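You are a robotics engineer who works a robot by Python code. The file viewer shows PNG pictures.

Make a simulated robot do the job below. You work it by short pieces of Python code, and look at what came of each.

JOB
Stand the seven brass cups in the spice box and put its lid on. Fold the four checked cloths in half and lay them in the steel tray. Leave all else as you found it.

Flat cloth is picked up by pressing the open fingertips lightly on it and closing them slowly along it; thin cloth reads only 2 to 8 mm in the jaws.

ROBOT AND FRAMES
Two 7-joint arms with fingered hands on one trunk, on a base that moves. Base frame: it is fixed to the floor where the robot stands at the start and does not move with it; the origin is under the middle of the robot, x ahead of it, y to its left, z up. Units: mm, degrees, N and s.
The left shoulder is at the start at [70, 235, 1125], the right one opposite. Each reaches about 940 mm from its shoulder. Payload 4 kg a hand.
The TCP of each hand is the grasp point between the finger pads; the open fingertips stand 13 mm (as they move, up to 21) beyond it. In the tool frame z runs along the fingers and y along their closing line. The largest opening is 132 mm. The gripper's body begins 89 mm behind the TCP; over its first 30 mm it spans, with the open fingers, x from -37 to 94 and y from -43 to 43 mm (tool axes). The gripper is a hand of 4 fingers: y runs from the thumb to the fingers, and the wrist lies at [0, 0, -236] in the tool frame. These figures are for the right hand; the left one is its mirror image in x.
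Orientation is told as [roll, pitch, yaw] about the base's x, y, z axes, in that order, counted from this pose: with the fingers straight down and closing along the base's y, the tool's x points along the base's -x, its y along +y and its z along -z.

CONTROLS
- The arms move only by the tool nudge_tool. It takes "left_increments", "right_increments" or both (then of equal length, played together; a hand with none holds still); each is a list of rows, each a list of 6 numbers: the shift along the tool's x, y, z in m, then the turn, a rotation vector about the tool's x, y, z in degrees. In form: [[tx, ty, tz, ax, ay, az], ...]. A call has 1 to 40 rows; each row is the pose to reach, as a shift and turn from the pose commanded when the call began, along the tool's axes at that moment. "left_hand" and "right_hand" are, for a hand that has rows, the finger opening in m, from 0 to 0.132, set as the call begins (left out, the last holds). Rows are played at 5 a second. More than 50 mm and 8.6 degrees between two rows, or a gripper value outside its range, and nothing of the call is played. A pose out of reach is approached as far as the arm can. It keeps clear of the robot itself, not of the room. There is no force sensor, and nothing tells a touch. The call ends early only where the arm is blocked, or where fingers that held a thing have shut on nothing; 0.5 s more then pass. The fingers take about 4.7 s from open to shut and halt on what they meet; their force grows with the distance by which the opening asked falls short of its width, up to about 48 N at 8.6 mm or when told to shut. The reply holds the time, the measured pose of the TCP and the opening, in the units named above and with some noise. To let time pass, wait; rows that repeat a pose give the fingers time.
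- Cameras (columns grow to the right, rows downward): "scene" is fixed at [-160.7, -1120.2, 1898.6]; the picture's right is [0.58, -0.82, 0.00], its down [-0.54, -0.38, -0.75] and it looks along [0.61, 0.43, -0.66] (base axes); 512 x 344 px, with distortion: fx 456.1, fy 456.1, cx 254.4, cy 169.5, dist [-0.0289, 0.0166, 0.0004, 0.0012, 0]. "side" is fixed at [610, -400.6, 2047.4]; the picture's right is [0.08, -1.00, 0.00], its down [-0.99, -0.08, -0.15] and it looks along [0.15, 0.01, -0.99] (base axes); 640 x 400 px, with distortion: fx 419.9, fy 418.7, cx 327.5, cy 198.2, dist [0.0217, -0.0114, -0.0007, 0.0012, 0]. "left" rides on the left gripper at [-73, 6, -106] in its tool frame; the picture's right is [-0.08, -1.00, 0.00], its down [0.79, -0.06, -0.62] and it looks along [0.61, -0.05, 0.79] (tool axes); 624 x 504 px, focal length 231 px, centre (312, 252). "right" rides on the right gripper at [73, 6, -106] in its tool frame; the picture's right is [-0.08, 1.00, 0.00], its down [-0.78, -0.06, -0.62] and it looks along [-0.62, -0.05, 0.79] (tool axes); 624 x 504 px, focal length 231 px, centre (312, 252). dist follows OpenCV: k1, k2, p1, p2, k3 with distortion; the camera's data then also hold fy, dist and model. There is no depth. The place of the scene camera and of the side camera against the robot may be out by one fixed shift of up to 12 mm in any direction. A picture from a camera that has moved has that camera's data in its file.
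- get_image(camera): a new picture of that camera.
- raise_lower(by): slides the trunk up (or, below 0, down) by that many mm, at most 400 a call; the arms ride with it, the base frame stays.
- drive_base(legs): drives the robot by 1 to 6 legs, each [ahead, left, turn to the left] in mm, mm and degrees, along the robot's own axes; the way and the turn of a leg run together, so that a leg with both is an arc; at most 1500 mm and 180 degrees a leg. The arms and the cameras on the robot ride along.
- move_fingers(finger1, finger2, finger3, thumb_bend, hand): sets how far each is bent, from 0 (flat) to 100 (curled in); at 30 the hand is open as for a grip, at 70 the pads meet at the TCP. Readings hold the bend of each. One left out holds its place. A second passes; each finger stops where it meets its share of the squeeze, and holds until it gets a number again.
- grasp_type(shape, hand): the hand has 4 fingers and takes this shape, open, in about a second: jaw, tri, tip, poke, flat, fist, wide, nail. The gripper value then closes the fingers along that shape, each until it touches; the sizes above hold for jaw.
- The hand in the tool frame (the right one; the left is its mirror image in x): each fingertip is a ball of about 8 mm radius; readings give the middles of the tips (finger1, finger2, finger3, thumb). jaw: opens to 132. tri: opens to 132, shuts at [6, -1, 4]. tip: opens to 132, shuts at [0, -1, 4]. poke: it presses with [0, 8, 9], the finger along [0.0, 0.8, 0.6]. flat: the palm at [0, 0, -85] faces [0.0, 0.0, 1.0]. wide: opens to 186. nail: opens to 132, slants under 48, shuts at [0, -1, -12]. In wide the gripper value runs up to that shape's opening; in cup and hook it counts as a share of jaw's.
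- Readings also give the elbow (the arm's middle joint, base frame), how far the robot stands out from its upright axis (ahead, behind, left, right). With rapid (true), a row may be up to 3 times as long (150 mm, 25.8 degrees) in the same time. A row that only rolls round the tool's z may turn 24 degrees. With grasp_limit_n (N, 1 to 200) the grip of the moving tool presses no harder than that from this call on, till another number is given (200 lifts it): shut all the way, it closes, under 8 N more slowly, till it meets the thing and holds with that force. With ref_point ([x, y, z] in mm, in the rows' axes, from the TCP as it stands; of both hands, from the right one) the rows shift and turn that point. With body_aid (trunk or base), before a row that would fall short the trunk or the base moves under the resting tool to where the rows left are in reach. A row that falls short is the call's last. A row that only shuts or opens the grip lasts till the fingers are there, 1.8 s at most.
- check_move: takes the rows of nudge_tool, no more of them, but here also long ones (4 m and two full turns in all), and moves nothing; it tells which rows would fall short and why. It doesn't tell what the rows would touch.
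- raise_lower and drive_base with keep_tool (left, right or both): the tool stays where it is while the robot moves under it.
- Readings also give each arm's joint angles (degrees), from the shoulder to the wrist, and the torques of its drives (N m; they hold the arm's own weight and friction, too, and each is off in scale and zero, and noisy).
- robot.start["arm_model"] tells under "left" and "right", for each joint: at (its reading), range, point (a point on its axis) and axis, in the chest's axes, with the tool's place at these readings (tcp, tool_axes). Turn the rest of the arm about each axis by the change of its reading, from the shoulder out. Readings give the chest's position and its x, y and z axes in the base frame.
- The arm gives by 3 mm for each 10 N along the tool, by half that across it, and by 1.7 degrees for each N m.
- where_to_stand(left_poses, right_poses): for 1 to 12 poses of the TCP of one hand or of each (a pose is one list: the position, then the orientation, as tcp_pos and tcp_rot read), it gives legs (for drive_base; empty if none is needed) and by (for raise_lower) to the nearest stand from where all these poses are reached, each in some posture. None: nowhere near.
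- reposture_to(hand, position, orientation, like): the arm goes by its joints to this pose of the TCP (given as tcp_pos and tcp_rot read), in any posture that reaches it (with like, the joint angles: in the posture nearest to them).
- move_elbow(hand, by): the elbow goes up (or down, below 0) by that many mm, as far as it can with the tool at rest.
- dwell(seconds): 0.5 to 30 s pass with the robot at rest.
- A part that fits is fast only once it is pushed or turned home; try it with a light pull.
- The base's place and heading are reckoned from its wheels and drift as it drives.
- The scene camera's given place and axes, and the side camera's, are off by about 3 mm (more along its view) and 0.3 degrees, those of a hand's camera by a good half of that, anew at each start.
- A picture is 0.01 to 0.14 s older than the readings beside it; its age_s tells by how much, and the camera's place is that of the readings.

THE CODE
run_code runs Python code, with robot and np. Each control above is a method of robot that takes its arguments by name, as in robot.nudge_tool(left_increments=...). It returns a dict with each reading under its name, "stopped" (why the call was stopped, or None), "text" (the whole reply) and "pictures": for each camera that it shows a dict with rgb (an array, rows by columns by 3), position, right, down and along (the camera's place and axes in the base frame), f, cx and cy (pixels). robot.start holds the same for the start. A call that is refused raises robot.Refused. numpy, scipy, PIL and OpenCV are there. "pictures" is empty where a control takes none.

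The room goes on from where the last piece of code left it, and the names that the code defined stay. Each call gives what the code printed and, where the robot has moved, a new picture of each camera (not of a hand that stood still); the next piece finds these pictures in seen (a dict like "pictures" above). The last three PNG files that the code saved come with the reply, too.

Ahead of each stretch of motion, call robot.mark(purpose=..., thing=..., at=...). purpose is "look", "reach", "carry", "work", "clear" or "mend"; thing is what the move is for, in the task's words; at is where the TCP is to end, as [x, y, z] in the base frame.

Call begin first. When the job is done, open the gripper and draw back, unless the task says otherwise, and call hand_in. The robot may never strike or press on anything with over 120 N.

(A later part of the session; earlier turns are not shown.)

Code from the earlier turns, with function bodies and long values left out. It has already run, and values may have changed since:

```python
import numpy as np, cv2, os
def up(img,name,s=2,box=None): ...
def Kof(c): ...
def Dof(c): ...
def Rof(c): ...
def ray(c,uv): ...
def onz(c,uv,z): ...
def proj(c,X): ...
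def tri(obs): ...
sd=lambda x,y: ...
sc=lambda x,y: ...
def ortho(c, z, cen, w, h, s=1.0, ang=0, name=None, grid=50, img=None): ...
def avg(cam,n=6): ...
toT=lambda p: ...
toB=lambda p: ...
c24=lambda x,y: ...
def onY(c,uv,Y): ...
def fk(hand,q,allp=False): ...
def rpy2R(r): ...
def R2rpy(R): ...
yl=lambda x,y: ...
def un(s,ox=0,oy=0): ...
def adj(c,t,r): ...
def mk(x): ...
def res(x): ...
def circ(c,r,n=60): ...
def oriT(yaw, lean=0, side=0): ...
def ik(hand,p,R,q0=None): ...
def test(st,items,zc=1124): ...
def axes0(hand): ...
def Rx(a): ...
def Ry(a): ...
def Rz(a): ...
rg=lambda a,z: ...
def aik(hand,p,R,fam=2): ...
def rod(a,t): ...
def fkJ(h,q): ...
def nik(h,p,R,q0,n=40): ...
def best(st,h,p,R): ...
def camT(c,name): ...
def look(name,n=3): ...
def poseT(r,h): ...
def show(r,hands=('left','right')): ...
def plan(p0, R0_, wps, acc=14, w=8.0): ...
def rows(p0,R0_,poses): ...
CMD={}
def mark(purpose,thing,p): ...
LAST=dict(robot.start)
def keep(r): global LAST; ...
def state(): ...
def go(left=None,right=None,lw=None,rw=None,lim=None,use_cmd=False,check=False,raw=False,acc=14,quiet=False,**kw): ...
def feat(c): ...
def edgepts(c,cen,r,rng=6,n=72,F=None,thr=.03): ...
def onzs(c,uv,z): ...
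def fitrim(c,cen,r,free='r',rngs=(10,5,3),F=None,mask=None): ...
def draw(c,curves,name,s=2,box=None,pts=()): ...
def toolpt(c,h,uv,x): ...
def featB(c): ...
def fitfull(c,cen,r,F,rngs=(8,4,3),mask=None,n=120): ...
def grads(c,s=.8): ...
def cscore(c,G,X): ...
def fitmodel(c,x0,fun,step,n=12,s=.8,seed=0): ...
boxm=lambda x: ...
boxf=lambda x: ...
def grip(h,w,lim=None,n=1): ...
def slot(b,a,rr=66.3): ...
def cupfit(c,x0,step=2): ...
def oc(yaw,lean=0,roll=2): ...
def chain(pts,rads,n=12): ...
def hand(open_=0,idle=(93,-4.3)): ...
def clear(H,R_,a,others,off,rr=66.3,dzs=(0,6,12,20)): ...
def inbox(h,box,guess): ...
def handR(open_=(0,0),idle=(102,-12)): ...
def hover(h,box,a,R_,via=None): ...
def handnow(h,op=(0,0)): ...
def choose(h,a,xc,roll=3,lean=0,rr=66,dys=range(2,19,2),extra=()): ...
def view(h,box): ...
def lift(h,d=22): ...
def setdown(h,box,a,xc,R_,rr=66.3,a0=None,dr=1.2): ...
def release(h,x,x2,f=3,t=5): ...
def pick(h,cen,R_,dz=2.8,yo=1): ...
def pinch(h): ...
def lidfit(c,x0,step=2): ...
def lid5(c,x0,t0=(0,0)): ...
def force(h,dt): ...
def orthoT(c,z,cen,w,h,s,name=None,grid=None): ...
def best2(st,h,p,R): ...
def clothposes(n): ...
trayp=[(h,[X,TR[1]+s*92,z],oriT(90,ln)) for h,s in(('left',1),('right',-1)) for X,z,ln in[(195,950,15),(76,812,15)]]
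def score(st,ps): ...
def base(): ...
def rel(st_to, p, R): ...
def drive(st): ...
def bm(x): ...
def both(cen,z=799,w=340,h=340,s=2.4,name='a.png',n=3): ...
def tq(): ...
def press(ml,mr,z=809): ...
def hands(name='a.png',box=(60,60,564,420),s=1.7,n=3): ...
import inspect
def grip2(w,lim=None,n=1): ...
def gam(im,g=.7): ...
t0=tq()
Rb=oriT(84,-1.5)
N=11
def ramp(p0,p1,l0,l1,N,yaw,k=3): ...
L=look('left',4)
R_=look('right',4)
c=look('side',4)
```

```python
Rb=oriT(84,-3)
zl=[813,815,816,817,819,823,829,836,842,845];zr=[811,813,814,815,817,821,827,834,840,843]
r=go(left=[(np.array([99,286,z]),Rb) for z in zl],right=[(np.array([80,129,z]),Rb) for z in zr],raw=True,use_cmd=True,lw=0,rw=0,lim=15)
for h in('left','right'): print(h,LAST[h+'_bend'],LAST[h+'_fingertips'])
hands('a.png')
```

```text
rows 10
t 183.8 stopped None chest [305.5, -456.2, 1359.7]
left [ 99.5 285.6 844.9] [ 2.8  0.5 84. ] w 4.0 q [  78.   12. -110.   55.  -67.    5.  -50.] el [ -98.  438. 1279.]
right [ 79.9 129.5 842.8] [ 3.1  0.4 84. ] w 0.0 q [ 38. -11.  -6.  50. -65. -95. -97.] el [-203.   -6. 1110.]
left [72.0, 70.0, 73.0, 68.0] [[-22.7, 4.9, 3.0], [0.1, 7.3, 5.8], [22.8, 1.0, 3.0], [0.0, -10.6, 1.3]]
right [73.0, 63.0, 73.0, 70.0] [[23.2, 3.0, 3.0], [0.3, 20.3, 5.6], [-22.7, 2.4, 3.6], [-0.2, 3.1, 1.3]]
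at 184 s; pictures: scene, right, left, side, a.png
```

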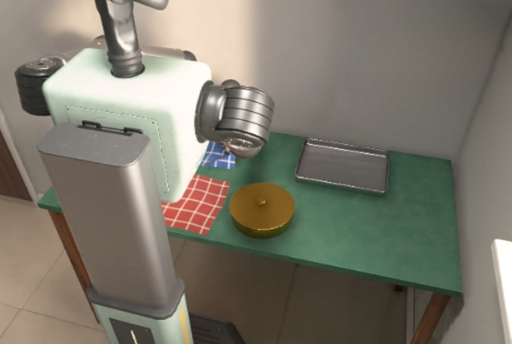

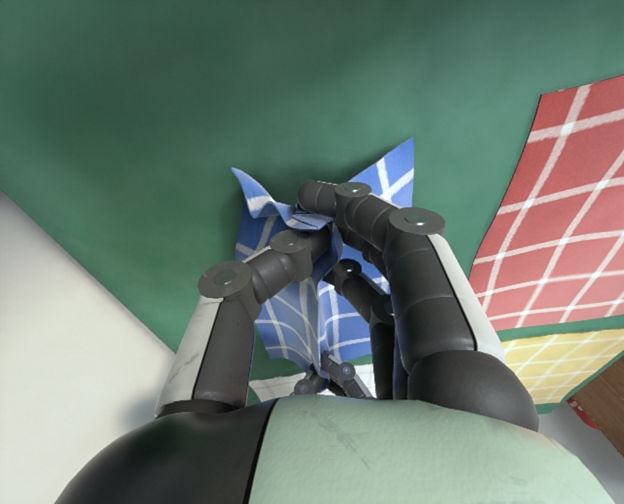

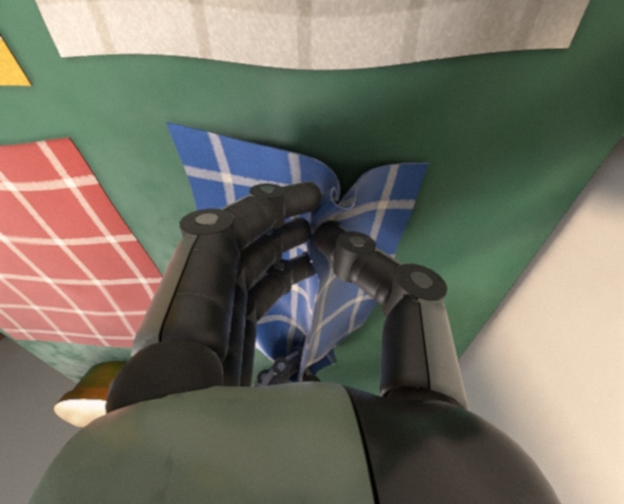

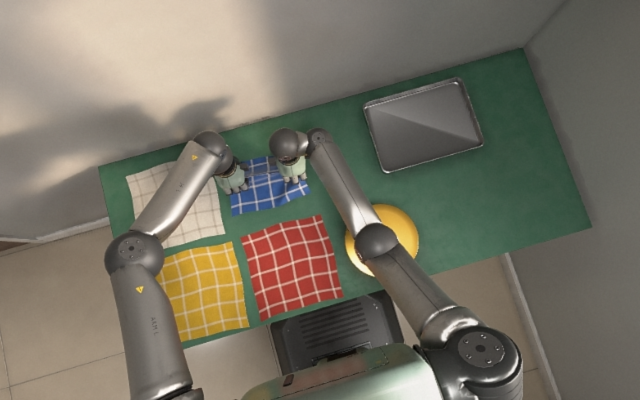

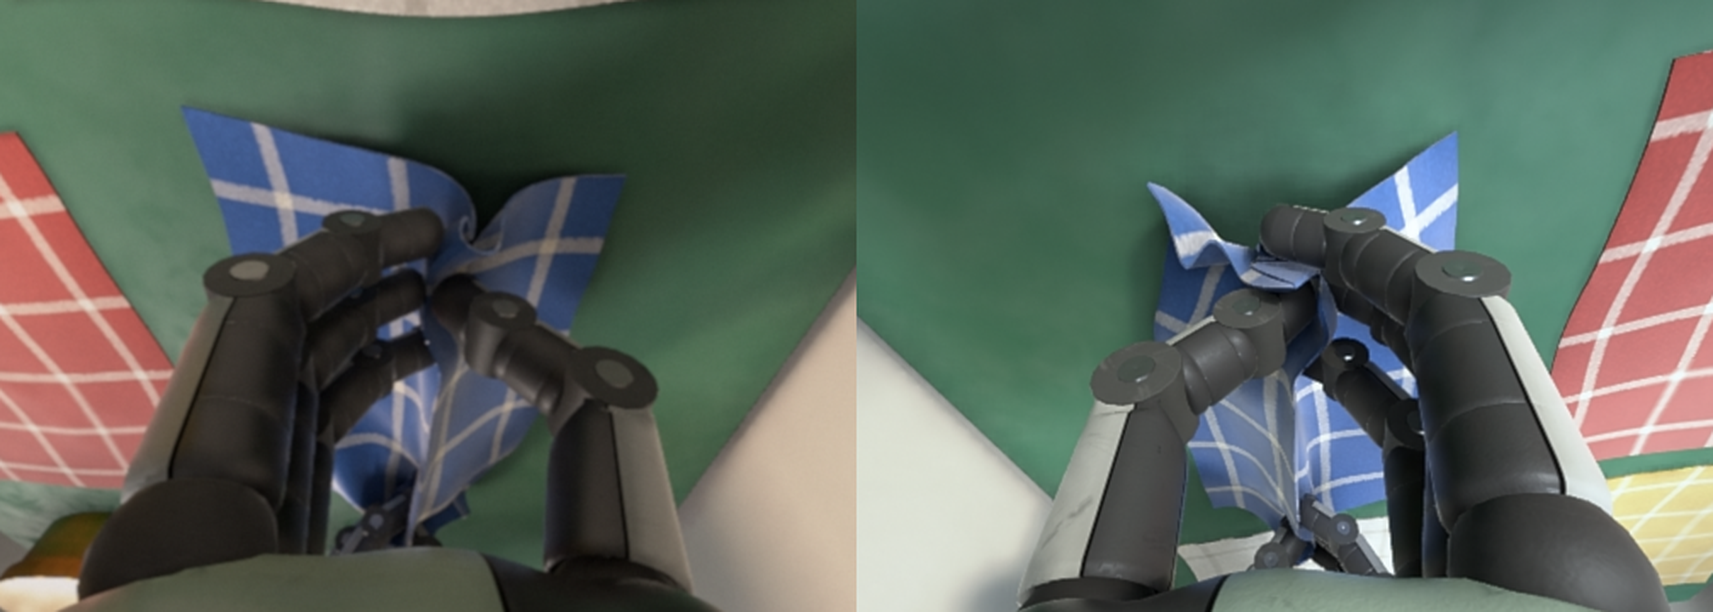

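```python
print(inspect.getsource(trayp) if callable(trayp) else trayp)
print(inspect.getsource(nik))
Rb=oriT(90,0)
wl=[([96,286,925],oriT(86,0),25,25),([100,160,975],Rb,35)];wr=[([84,129,923],oriT(86,0),25,25),([100,2,975],Rb,35)]
r=go(left=wl,right=wr,check=True)
for z in (810,900,975):
  for X in (90,130,190):
    for ln in (0,20,40):
        st=(-505,-190,0,1360)
        print(z,X,ln,best2(st,'left',[X,-195,z],oriT(90,ln))[0],best2(st,'right',[X,-360,z],oriT(90,ln))[0],end=' | ')
    print()
```

```text
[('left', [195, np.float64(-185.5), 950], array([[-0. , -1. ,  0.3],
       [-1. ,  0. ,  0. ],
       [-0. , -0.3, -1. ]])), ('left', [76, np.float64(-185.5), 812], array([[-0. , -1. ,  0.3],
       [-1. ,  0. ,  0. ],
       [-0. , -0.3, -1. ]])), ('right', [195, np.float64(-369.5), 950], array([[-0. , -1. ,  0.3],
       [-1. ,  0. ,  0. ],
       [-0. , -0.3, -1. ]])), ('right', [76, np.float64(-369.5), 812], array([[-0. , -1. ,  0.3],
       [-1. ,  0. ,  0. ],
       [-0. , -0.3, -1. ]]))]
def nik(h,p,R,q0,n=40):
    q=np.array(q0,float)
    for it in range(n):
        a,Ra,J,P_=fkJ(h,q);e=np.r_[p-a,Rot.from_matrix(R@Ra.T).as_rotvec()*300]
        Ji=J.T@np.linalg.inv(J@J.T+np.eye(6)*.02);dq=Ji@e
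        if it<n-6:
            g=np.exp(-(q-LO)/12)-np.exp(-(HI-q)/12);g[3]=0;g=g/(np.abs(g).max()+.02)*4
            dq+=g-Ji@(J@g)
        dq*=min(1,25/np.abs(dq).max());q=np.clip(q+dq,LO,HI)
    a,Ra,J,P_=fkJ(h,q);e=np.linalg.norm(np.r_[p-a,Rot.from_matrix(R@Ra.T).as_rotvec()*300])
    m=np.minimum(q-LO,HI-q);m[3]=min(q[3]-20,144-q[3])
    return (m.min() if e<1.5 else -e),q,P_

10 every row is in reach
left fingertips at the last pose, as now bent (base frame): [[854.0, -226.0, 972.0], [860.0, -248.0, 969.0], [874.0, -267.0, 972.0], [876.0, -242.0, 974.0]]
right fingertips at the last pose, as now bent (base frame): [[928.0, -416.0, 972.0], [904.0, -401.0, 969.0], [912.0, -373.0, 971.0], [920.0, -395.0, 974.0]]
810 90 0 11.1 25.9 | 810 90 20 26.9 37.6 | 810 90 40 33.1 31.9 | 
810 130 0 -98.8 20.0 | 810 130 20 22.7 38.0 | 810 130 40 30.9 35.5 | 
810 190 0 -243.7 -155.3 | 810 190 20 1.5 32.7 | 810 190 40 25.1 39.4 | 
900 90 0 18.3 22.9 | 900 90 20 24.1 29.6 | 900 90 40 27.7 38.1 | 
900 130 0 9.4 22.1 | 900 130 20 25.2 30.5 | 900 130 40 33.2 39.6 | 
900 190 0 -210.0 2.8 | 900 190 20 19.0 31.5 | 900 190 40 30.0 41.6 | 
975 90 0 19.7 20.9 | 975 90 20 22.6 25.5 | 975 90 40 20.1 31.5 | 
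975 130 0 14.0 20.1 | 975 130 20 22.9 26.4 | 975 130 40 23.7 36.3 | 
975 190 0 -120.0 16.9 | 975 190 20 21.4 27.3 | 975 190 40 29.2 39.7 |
at 184 s; pictures: scene, side
```

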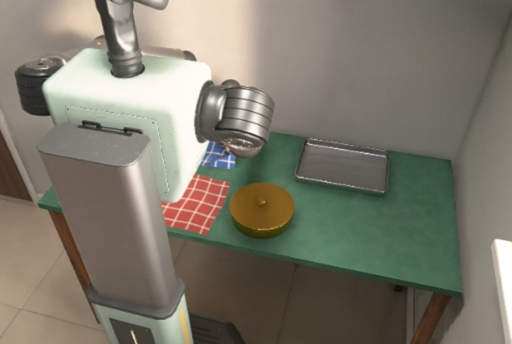

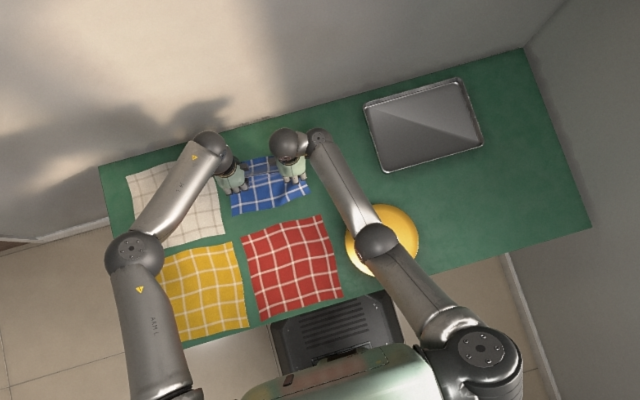

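```python
def pair(wps,half=None,use_cmd=True,acc=10,**kw):
    # both hands in step; wps for the midpoint; half = final half-offset (right->left)
    s=CMD if use_cmd else state();pl,pr=s['left'][0],s['right'][0];m=(pl+pr)/2;h0=(pl-pr)/2;h1=h0 if half is None else np.array(half,float)
    ps=plan(m,s['right'][1],wps,acc);d=np.cumsum([np.linalg.norm(b[0]-a) for a,b in zip([m]+[x[0] for x in ps[:-1]],ps)]);f=d/max(d[-1],1e-9)
    return go(left=[(p+h0+(h1-h0)*k,R) for (p,R),k in zip(ps,f)],right=[(p-h0-(h1-h0)*k,R) for (p,R),k in zip(ps,f)],raw=True,use_cmd=use_cmd,**kw)
mark('work','fold the blue checked cloth',[105,129,965])
w=[([105,207,965],oriT(90,12),25)]
r=pair(w,half=[0,78,1])
for h in('left','right'): print(h,LAST[h+'_bend'],LAST[h+'_fingertips'])
hands('a.png');c=look('scene',6);up(c['rgb'][100:200,170:290],'c.png',8)
```

```text
rows 8
t 188.4 stopped None chest [305.9, -456.2, 1358.5]
left [104.4 285.2 965.9] [-11.8   0.1  90.2] w 3.3 q [  89.   26. -104.   87.  -70.  -11.  -28.] el [-109.  516. 1346.]
right [104.9 129.  963.9] [-11.9   0.3  90. ] w 0.0 q [  86.   11. -100.   77.  -74.  -12.  -25.] el [ -91. -115. 1331.]
left [72.0, 70.0, 74.0, 68.0] [[-23.4, 3.8, 2.9], [0.1, 7.3, 5.8], [22.9, -0.9, 3.2], [0.0, -10.6, 1.3]]
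right [73.0, 63.0, 73.0, 70.0] [[23.2, 3.0, 3.0], [0.3, 19.5, 6.3], [-23.0, 0.8, 2.9], [-0.2, 3.1, 1.3]]
at 189 s; pictures: scene, right, left, side, a.png, c.png
```

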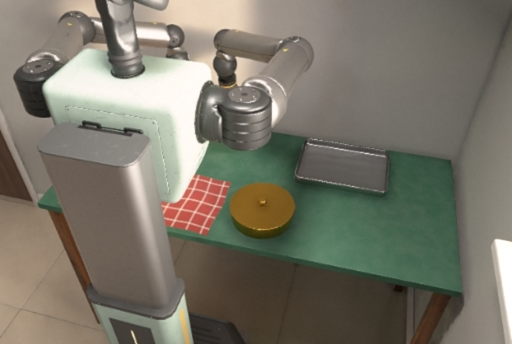

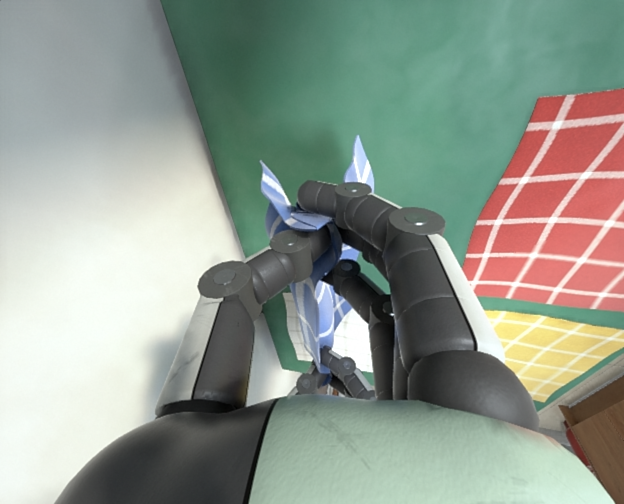

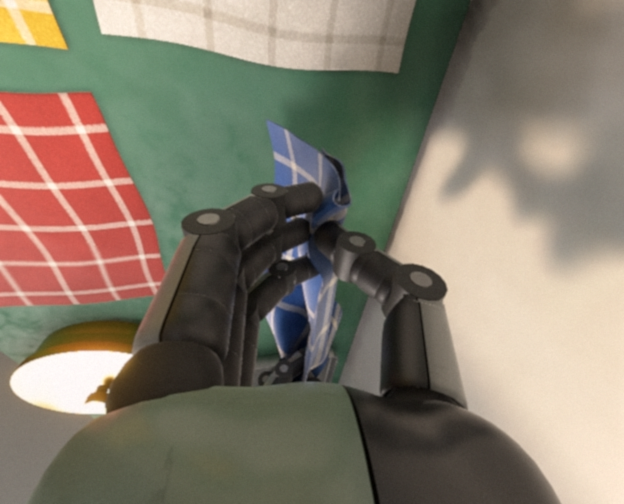

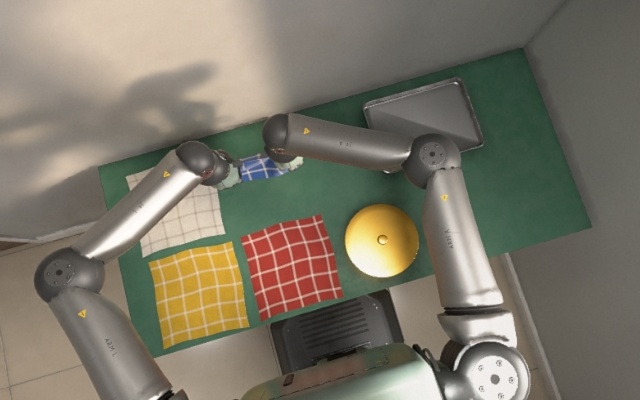

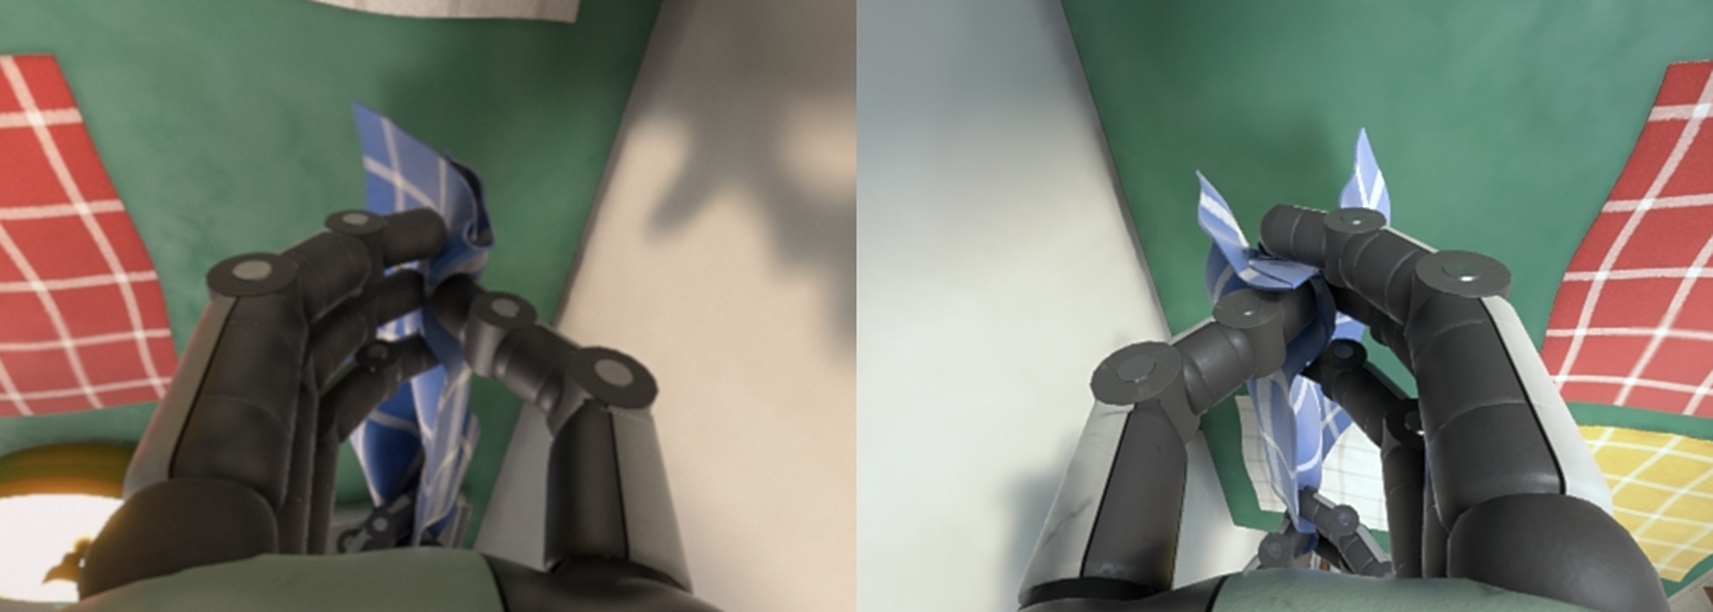

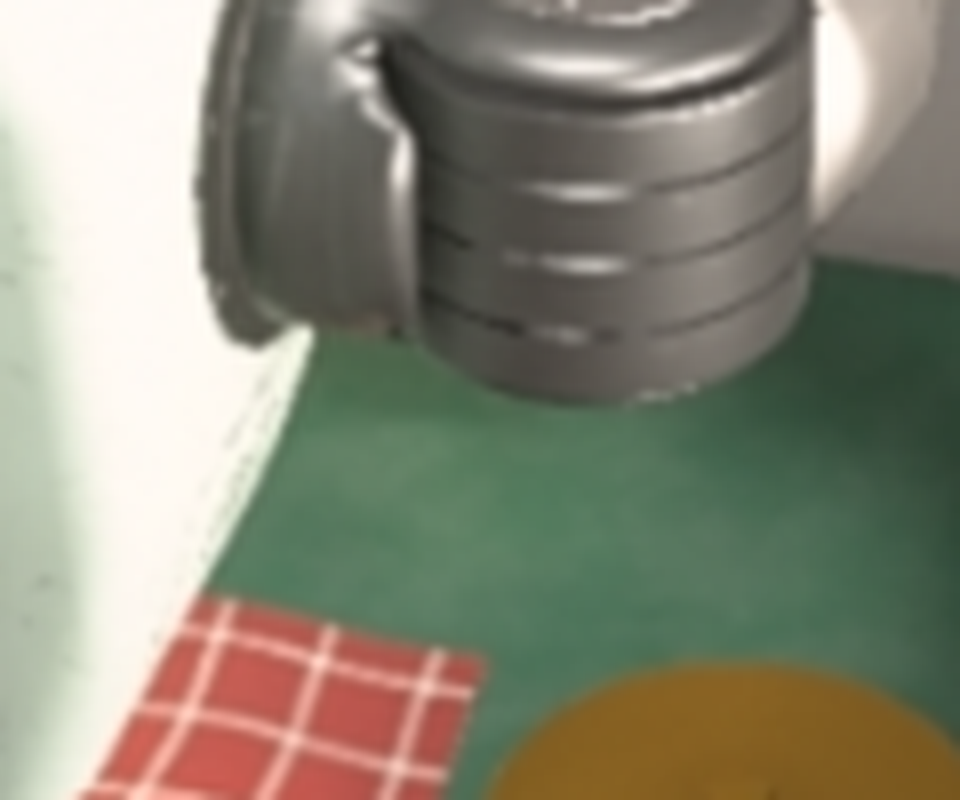

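```python
L=look('left',5);R_=look('right',5)
up(np.hstack([gam(L['rgb'][105:395,235:385]),gam(R_['rgb'][105:395,235:385])]),'a.png',4.5)
c=look('side',5);up(gam(c['rgb'][135:205,210:320]),'b.png',10)
```

```text
at 189 s; pictures: a.png, b.png
```

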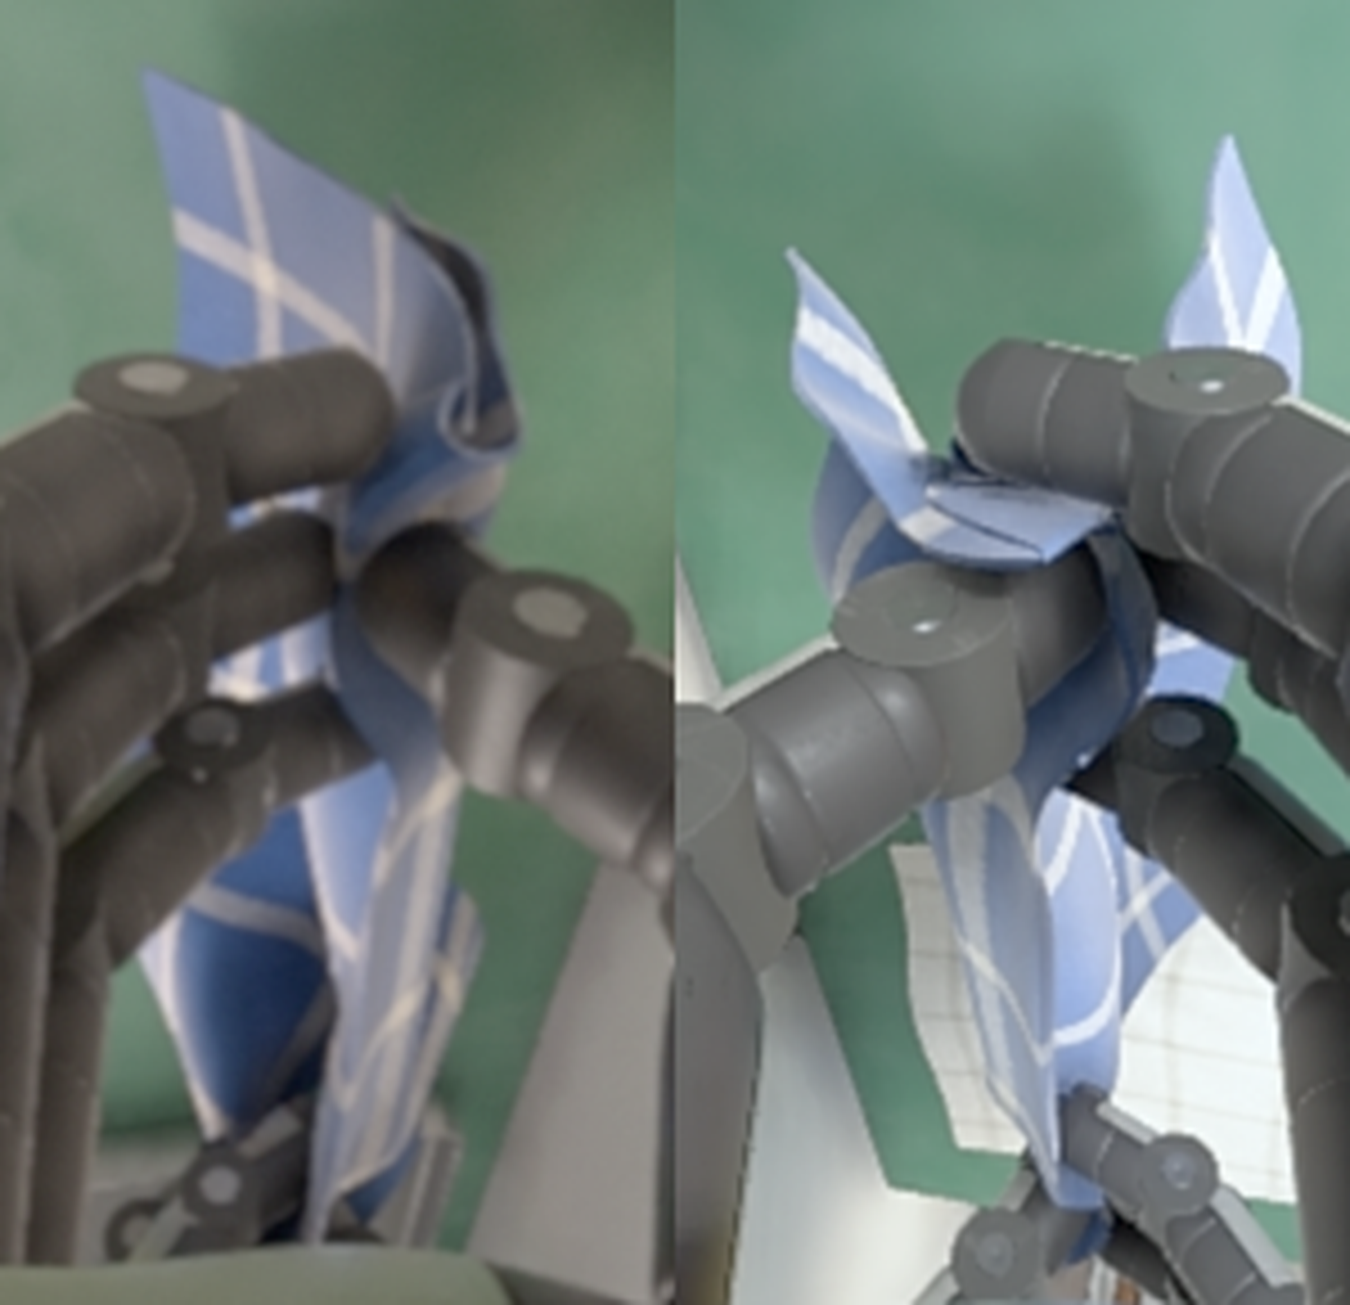

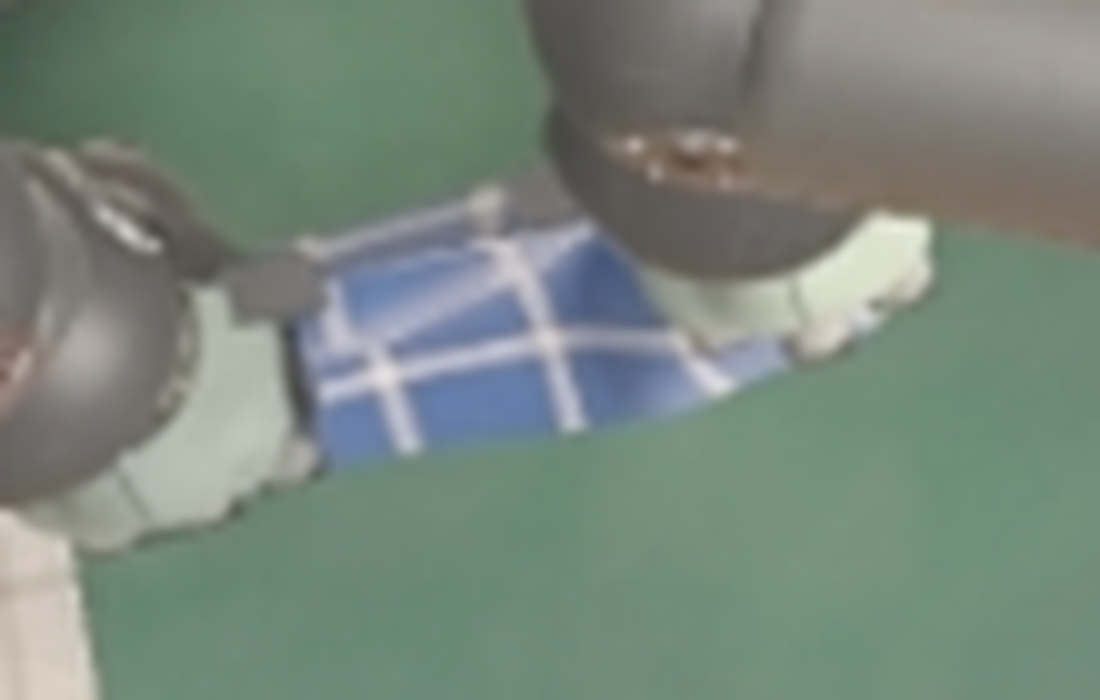

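```python
mark('carry','blue checked cloth',[103,-231,964])
r=drive((-509,-199,0))
hands('a.png');c=look('scene',6);up(gam(c['rgb'][70:210,230:410]),'c.png',7)
both((117,-287),z=823,w=420,h=330,s=2,name='b.png')
```

```text
t 191.1 stopped None chest [431.1, -798.0, 1358.4]
left [102.3 -78.6 966.3] [-11.8  -0.2  90. ] w 3.3 q [  89.   26. -104.   87.  -70.  -11.  -29.] el [-111.  157. 1346.]
right [ 101.9 -234.3  963.9] [-12.1  -0.3  89.9] w 0.0 q [  86.   12. -100.   78.  -74.  -12.  -25.] el [ -94. -476. 1331.]
base [-508.4 -196.    -0.2] None
at 192 s; pictures: scene, right, left, side, a.png, c.png, b.png
```

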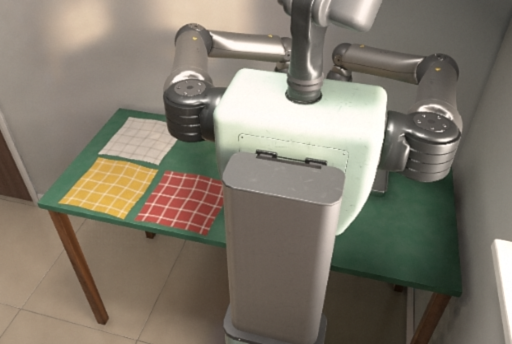

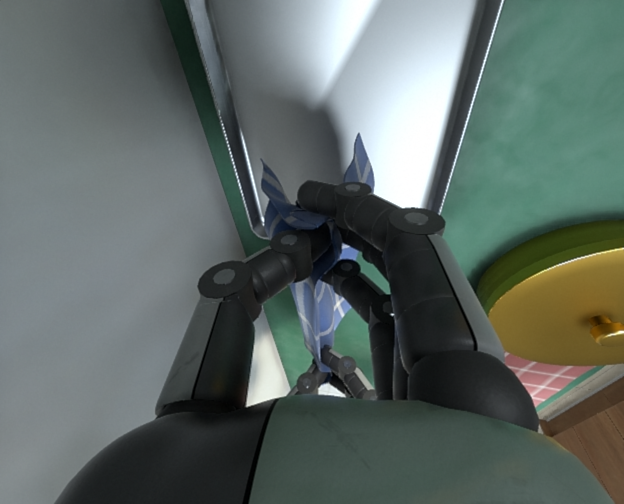

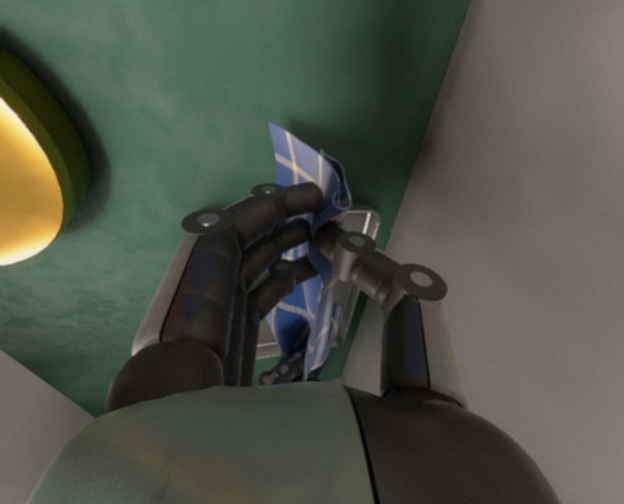

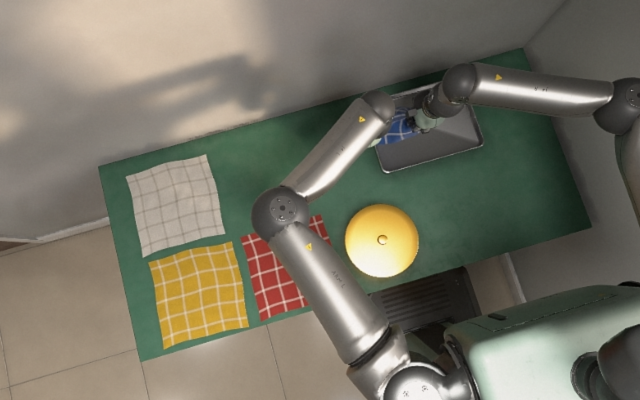

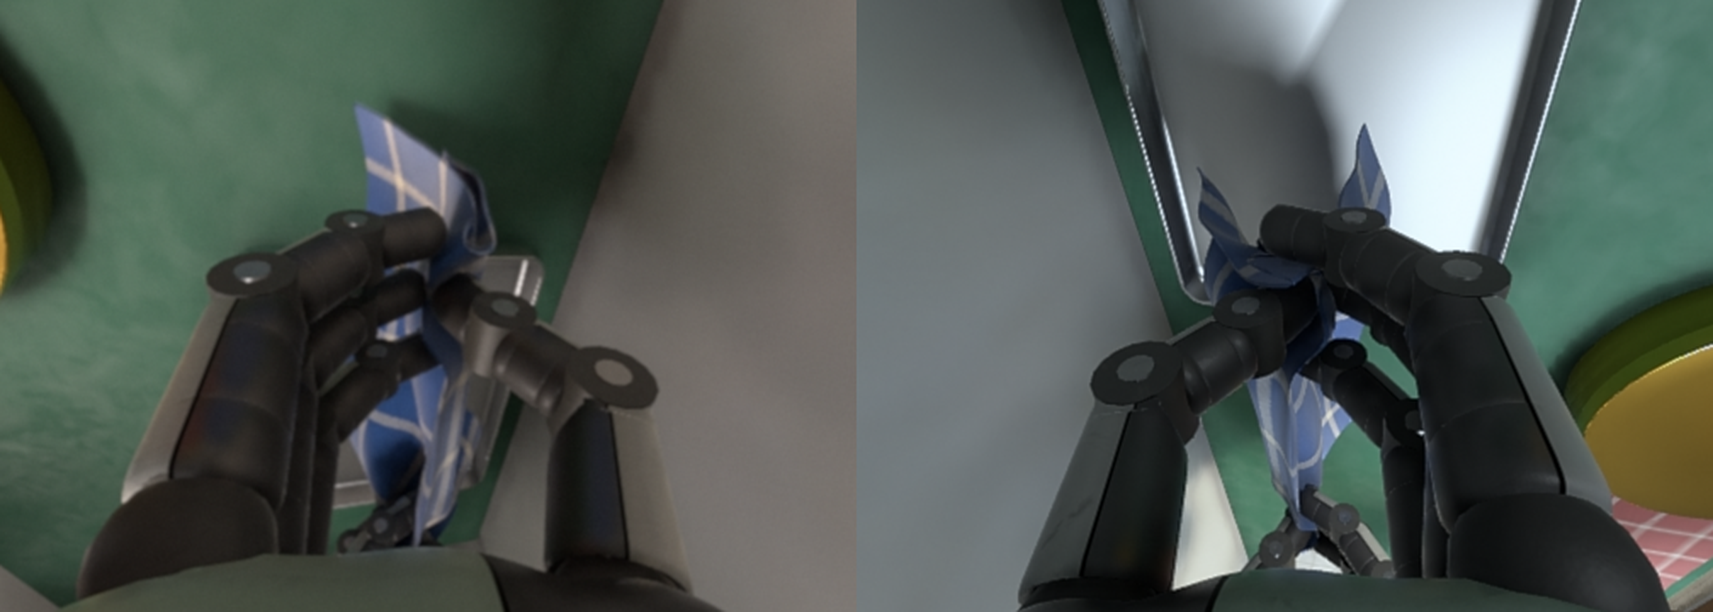

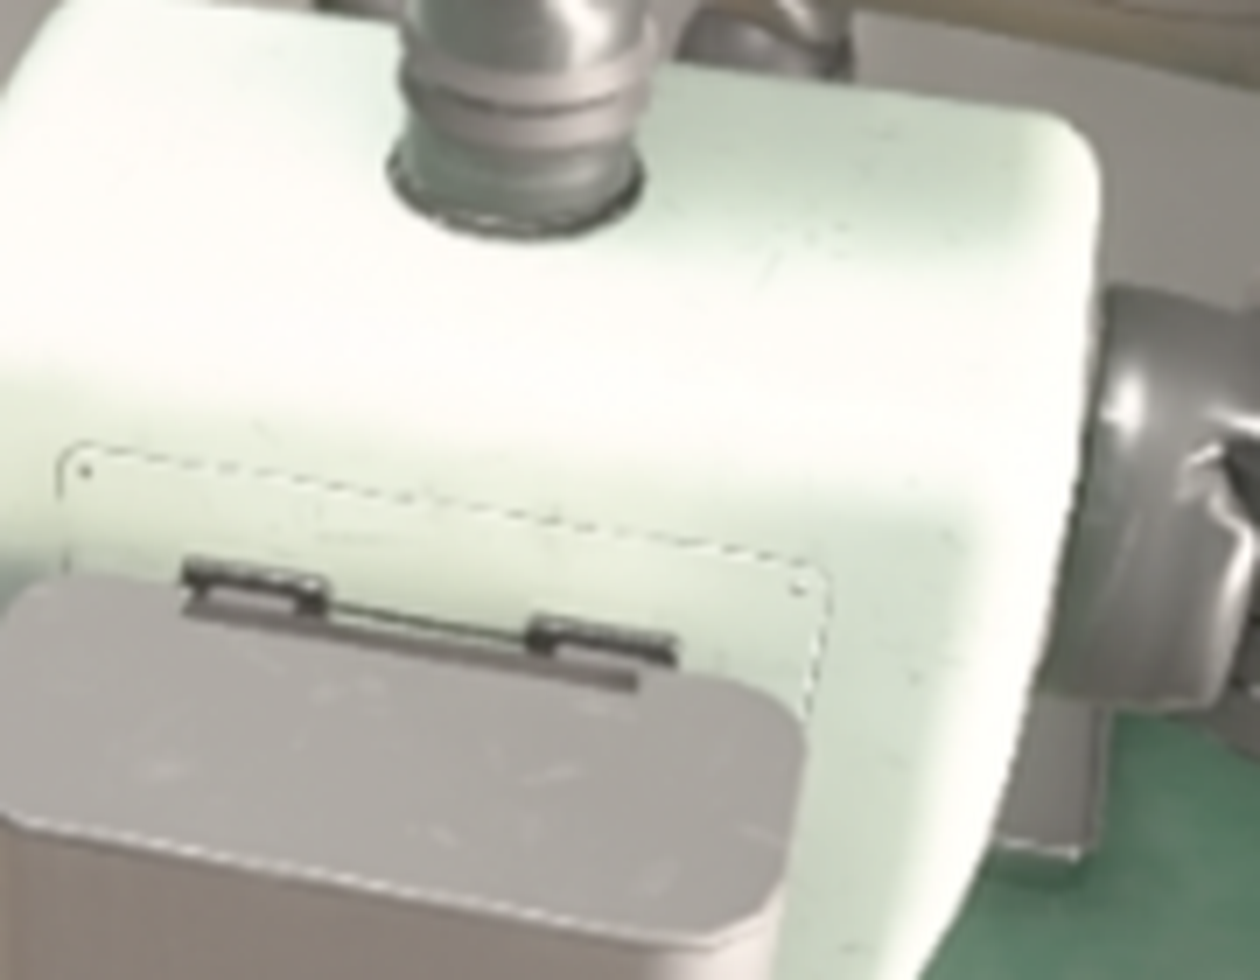

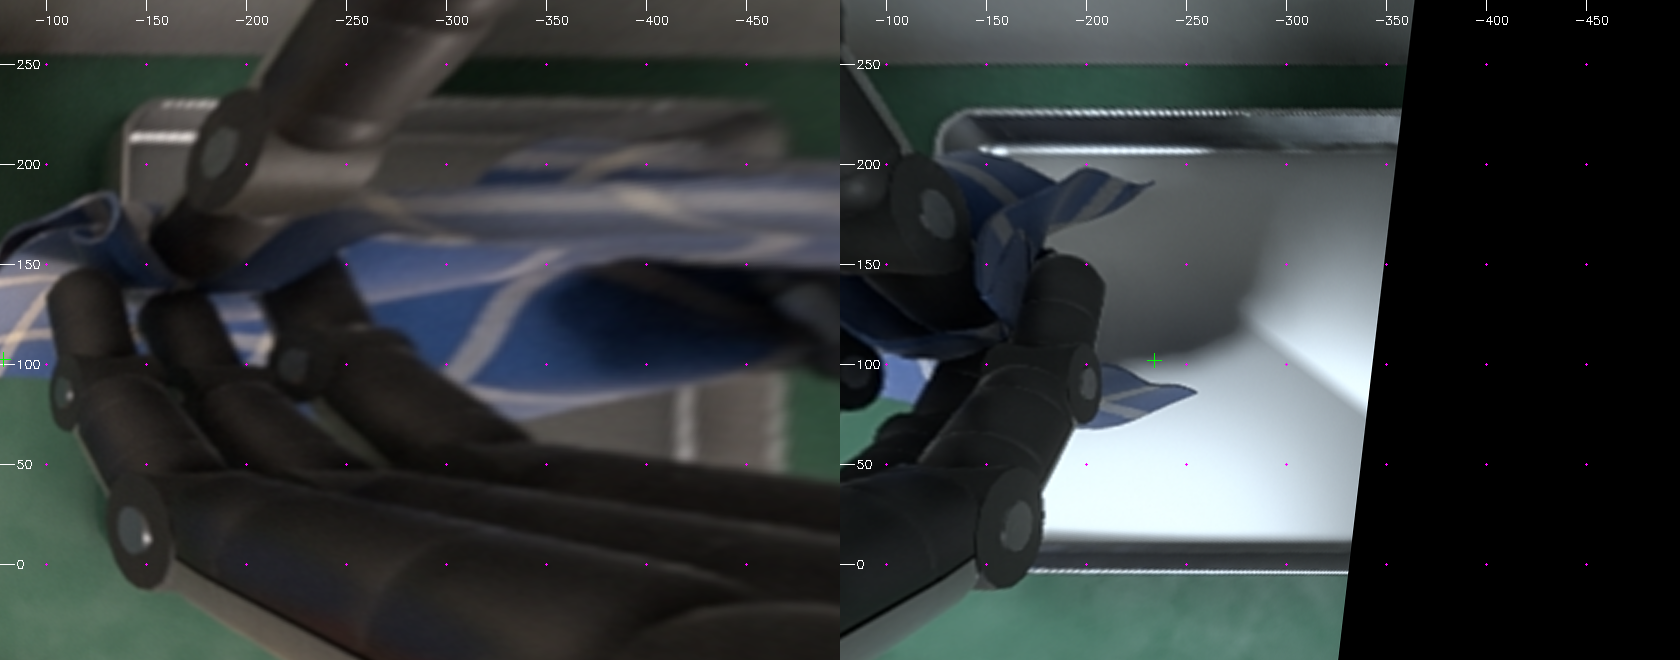

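```python
for h in('left','right'): CMD[h]=state()[h]
mark('carry','blue checked cloth',[183,-371,952])
r=pair([([185,-290,953],oriT(90,32),32)],half=[2,81,1.5])
L=look('left',4);R_=look('right',4)
up(np.hstack([gam(L['rgb'][20:420,130:500]),gam(R_['rgb'][20:420,130:500])]),'a.png',2.4)
c=look('side',5);up(gam(c['rgb'][50:190,340:510]),'b.png',7)
```

```text
rows 9
t 193.9 stopped None chest [429.7, -794.1, 1358.7]
left [ 187.  -209.7  955.5] [-32.2   0.3  89.6] w 3.3 q [  85.    6. -106.   71.  -57.  -28.  -28.] el [ -91.   42. 1319.]
right [ 183.  -368.6  952. ] [-31.9   0.1  89.9] w 0.0 q [  85.   32. -106.   87.  -51.  -29.  -41.] el [-132. -594. 1321.]
at 195 s; pictures: scene, right, left, side, a.png, b.png
```

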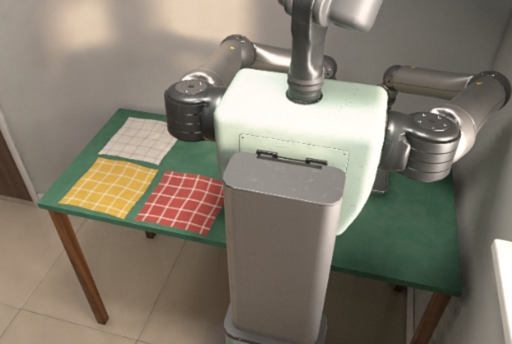

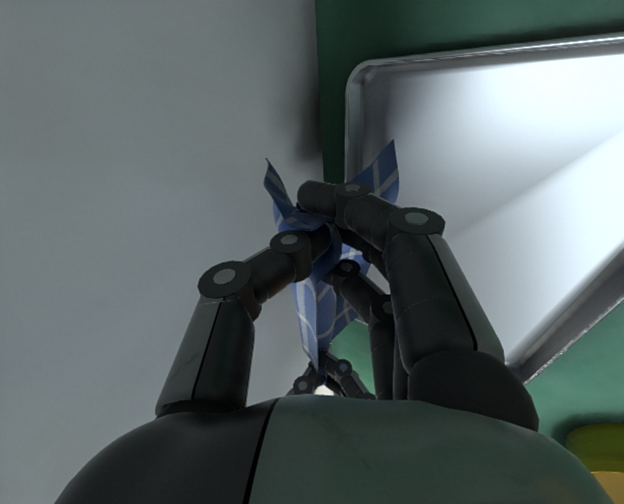

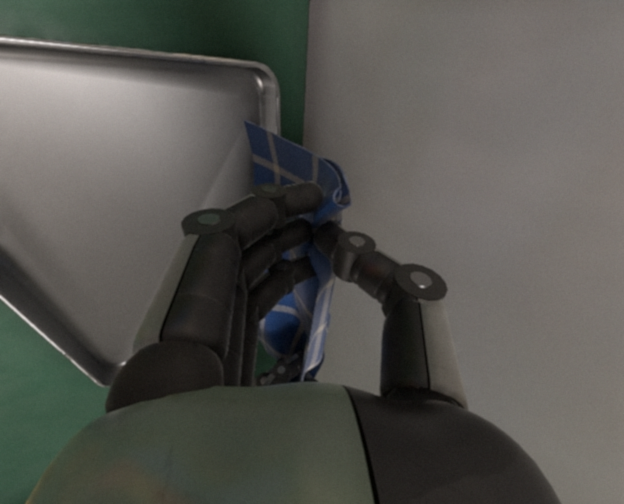

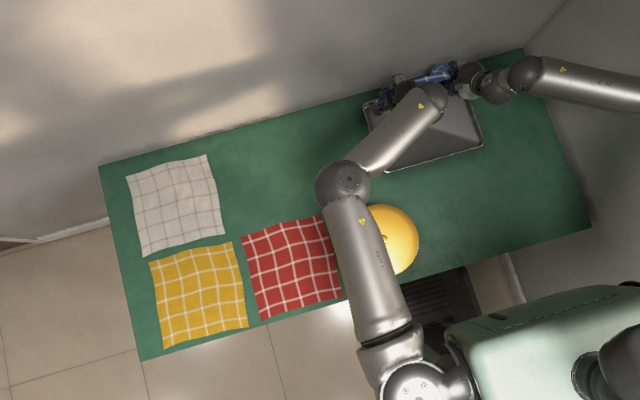

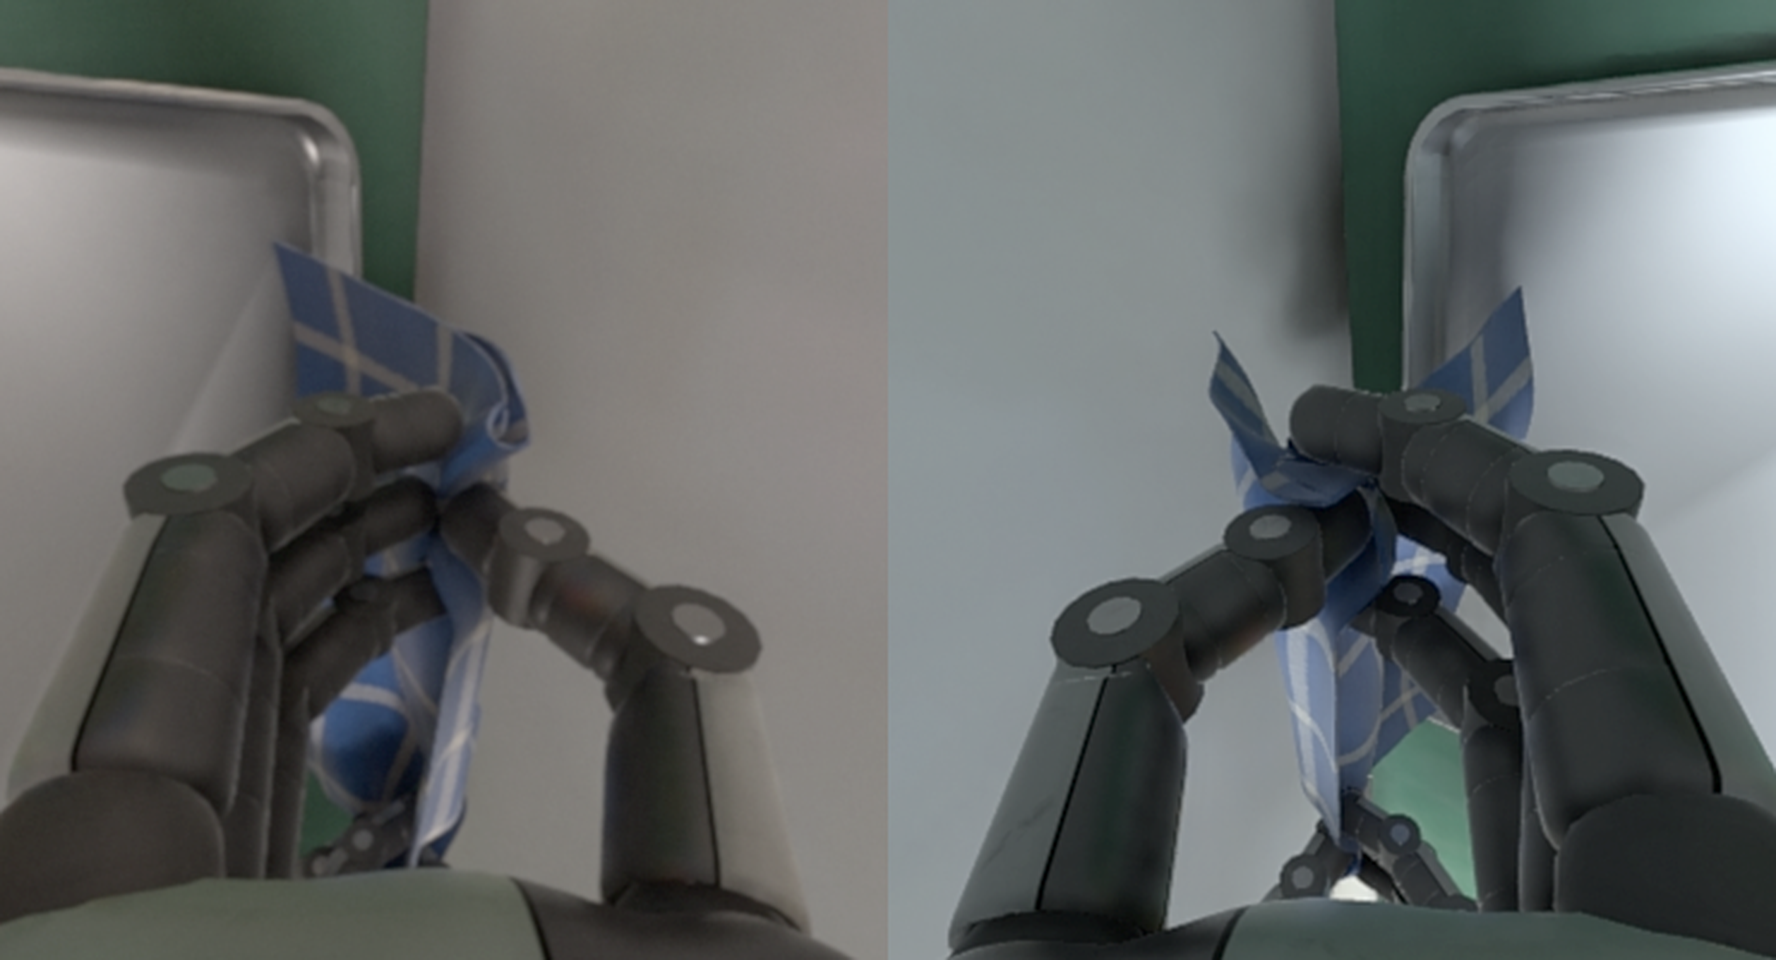

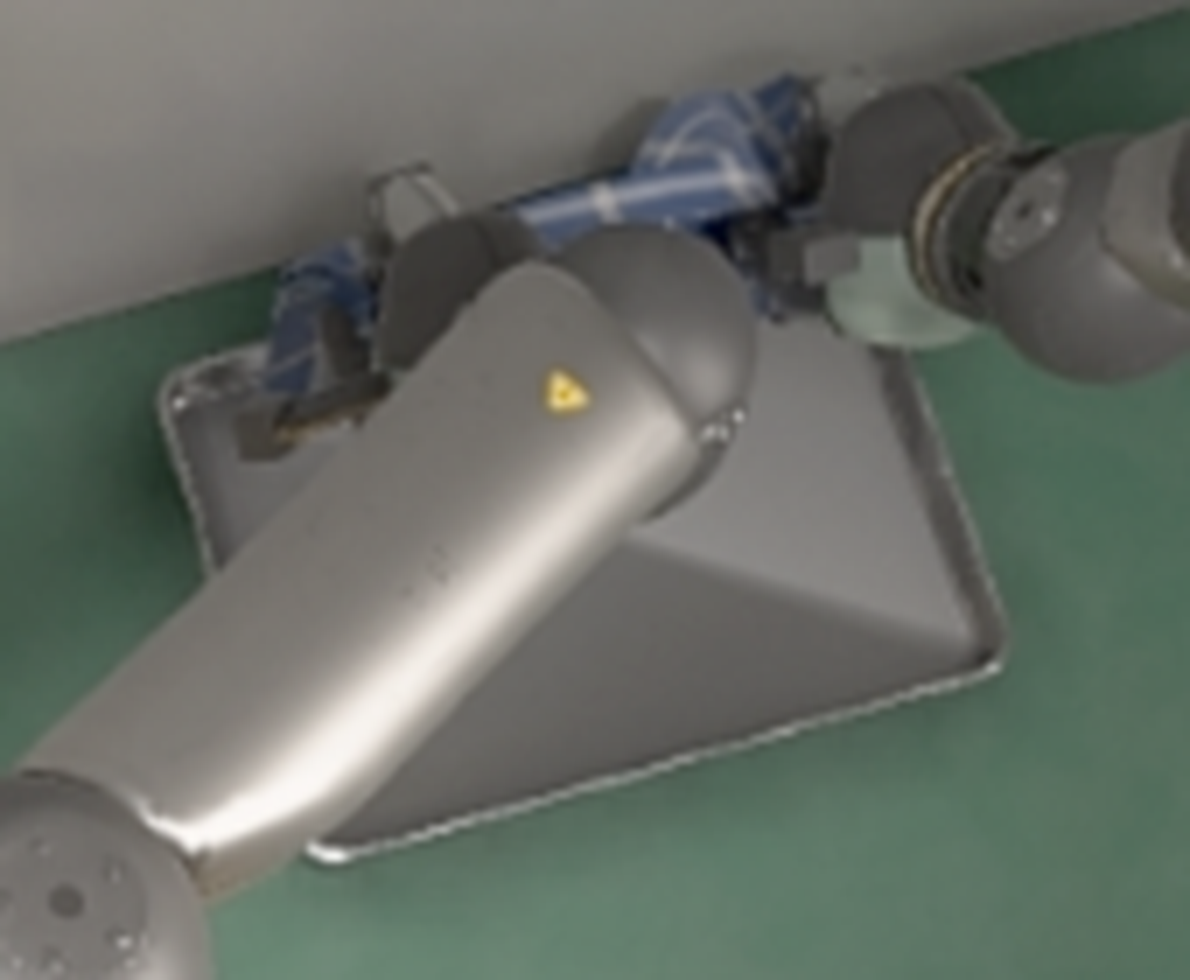

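```python
def sh(c,d):
    c=dict(c);c['position']=np.array(c['position'])+d;return c
for z in (800,810,820,830,840,850,860,880,900):
    print(z,'L near',onz(L,(244.6,121.3),z).round(),'side',onz(sh(c,[0,-18,0]),(377.4,105.4),z).round(),'| R near',onz(R_,(394.2,140),z).round(),'| R far',onz(R_,(266,158),z).round(),onz(sh(c,[-5,-7,0]),(452.9,60.7),z).round())
```

```text
800 L near [ 207. -179.  800.] side [ 220. -188.  800.] | R near [ 186. -384.  800.] | R far [ 354. -354.  800.] [ 288. -448.  800.]
810 L near [ 203. -178.  810.] side [ 216. -186.  810.] | R near [ 183. -386.  810.] | R far [ 344. -357.  810.] [ 284. -443.  810.]
820 L near [ 200. -176.  820.] side [ 213. -183.  820.] | R near [ 180. -389.  820.] | R far [ 335. -361.  820.] [ 280. -439.  820.]
830 L near [ 197. -174.  830.] side [ 210. -181.  830.] | R near [ 178. -391.  830.] | R far [ 325. -364.  830.] [ 276. -434.  830.]
840 L near [ 193. -172.  840.] side [ 206. -179.  840.] | R near [ 175. -393.  840.] | R far [ 315. -368.  840.] [ 272. -430.  840.]
850 L near [ 190. -170.  850.] side [ 203. -177.  850.] | R near [ 172. -396.  850.] | R far [ 306. -372.  850.] [ 268. -425.  850.]
860 L near [ 187. -169.  860.] side [ 199. -174.  860.] | R near [ 170. -398.  860.] | R far [ 296. -375.  860.] [ 264. -421.  860.]
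880 L near [ 180. -165.  880.] side [ 193. -170.  880.] | R near [ 165. -403.  880.] | R far [ 277. -383.  880.] [ 257. -412.  880.]
900 L near [ 173. -161.  900.] side [ 186. -165.  900.] | R near [ 159. -408.  900.] | R far [ 258. -390.  900.] [ 249. -403.  900.]
at 195 s; pictures: none, as the robot has not moved
```

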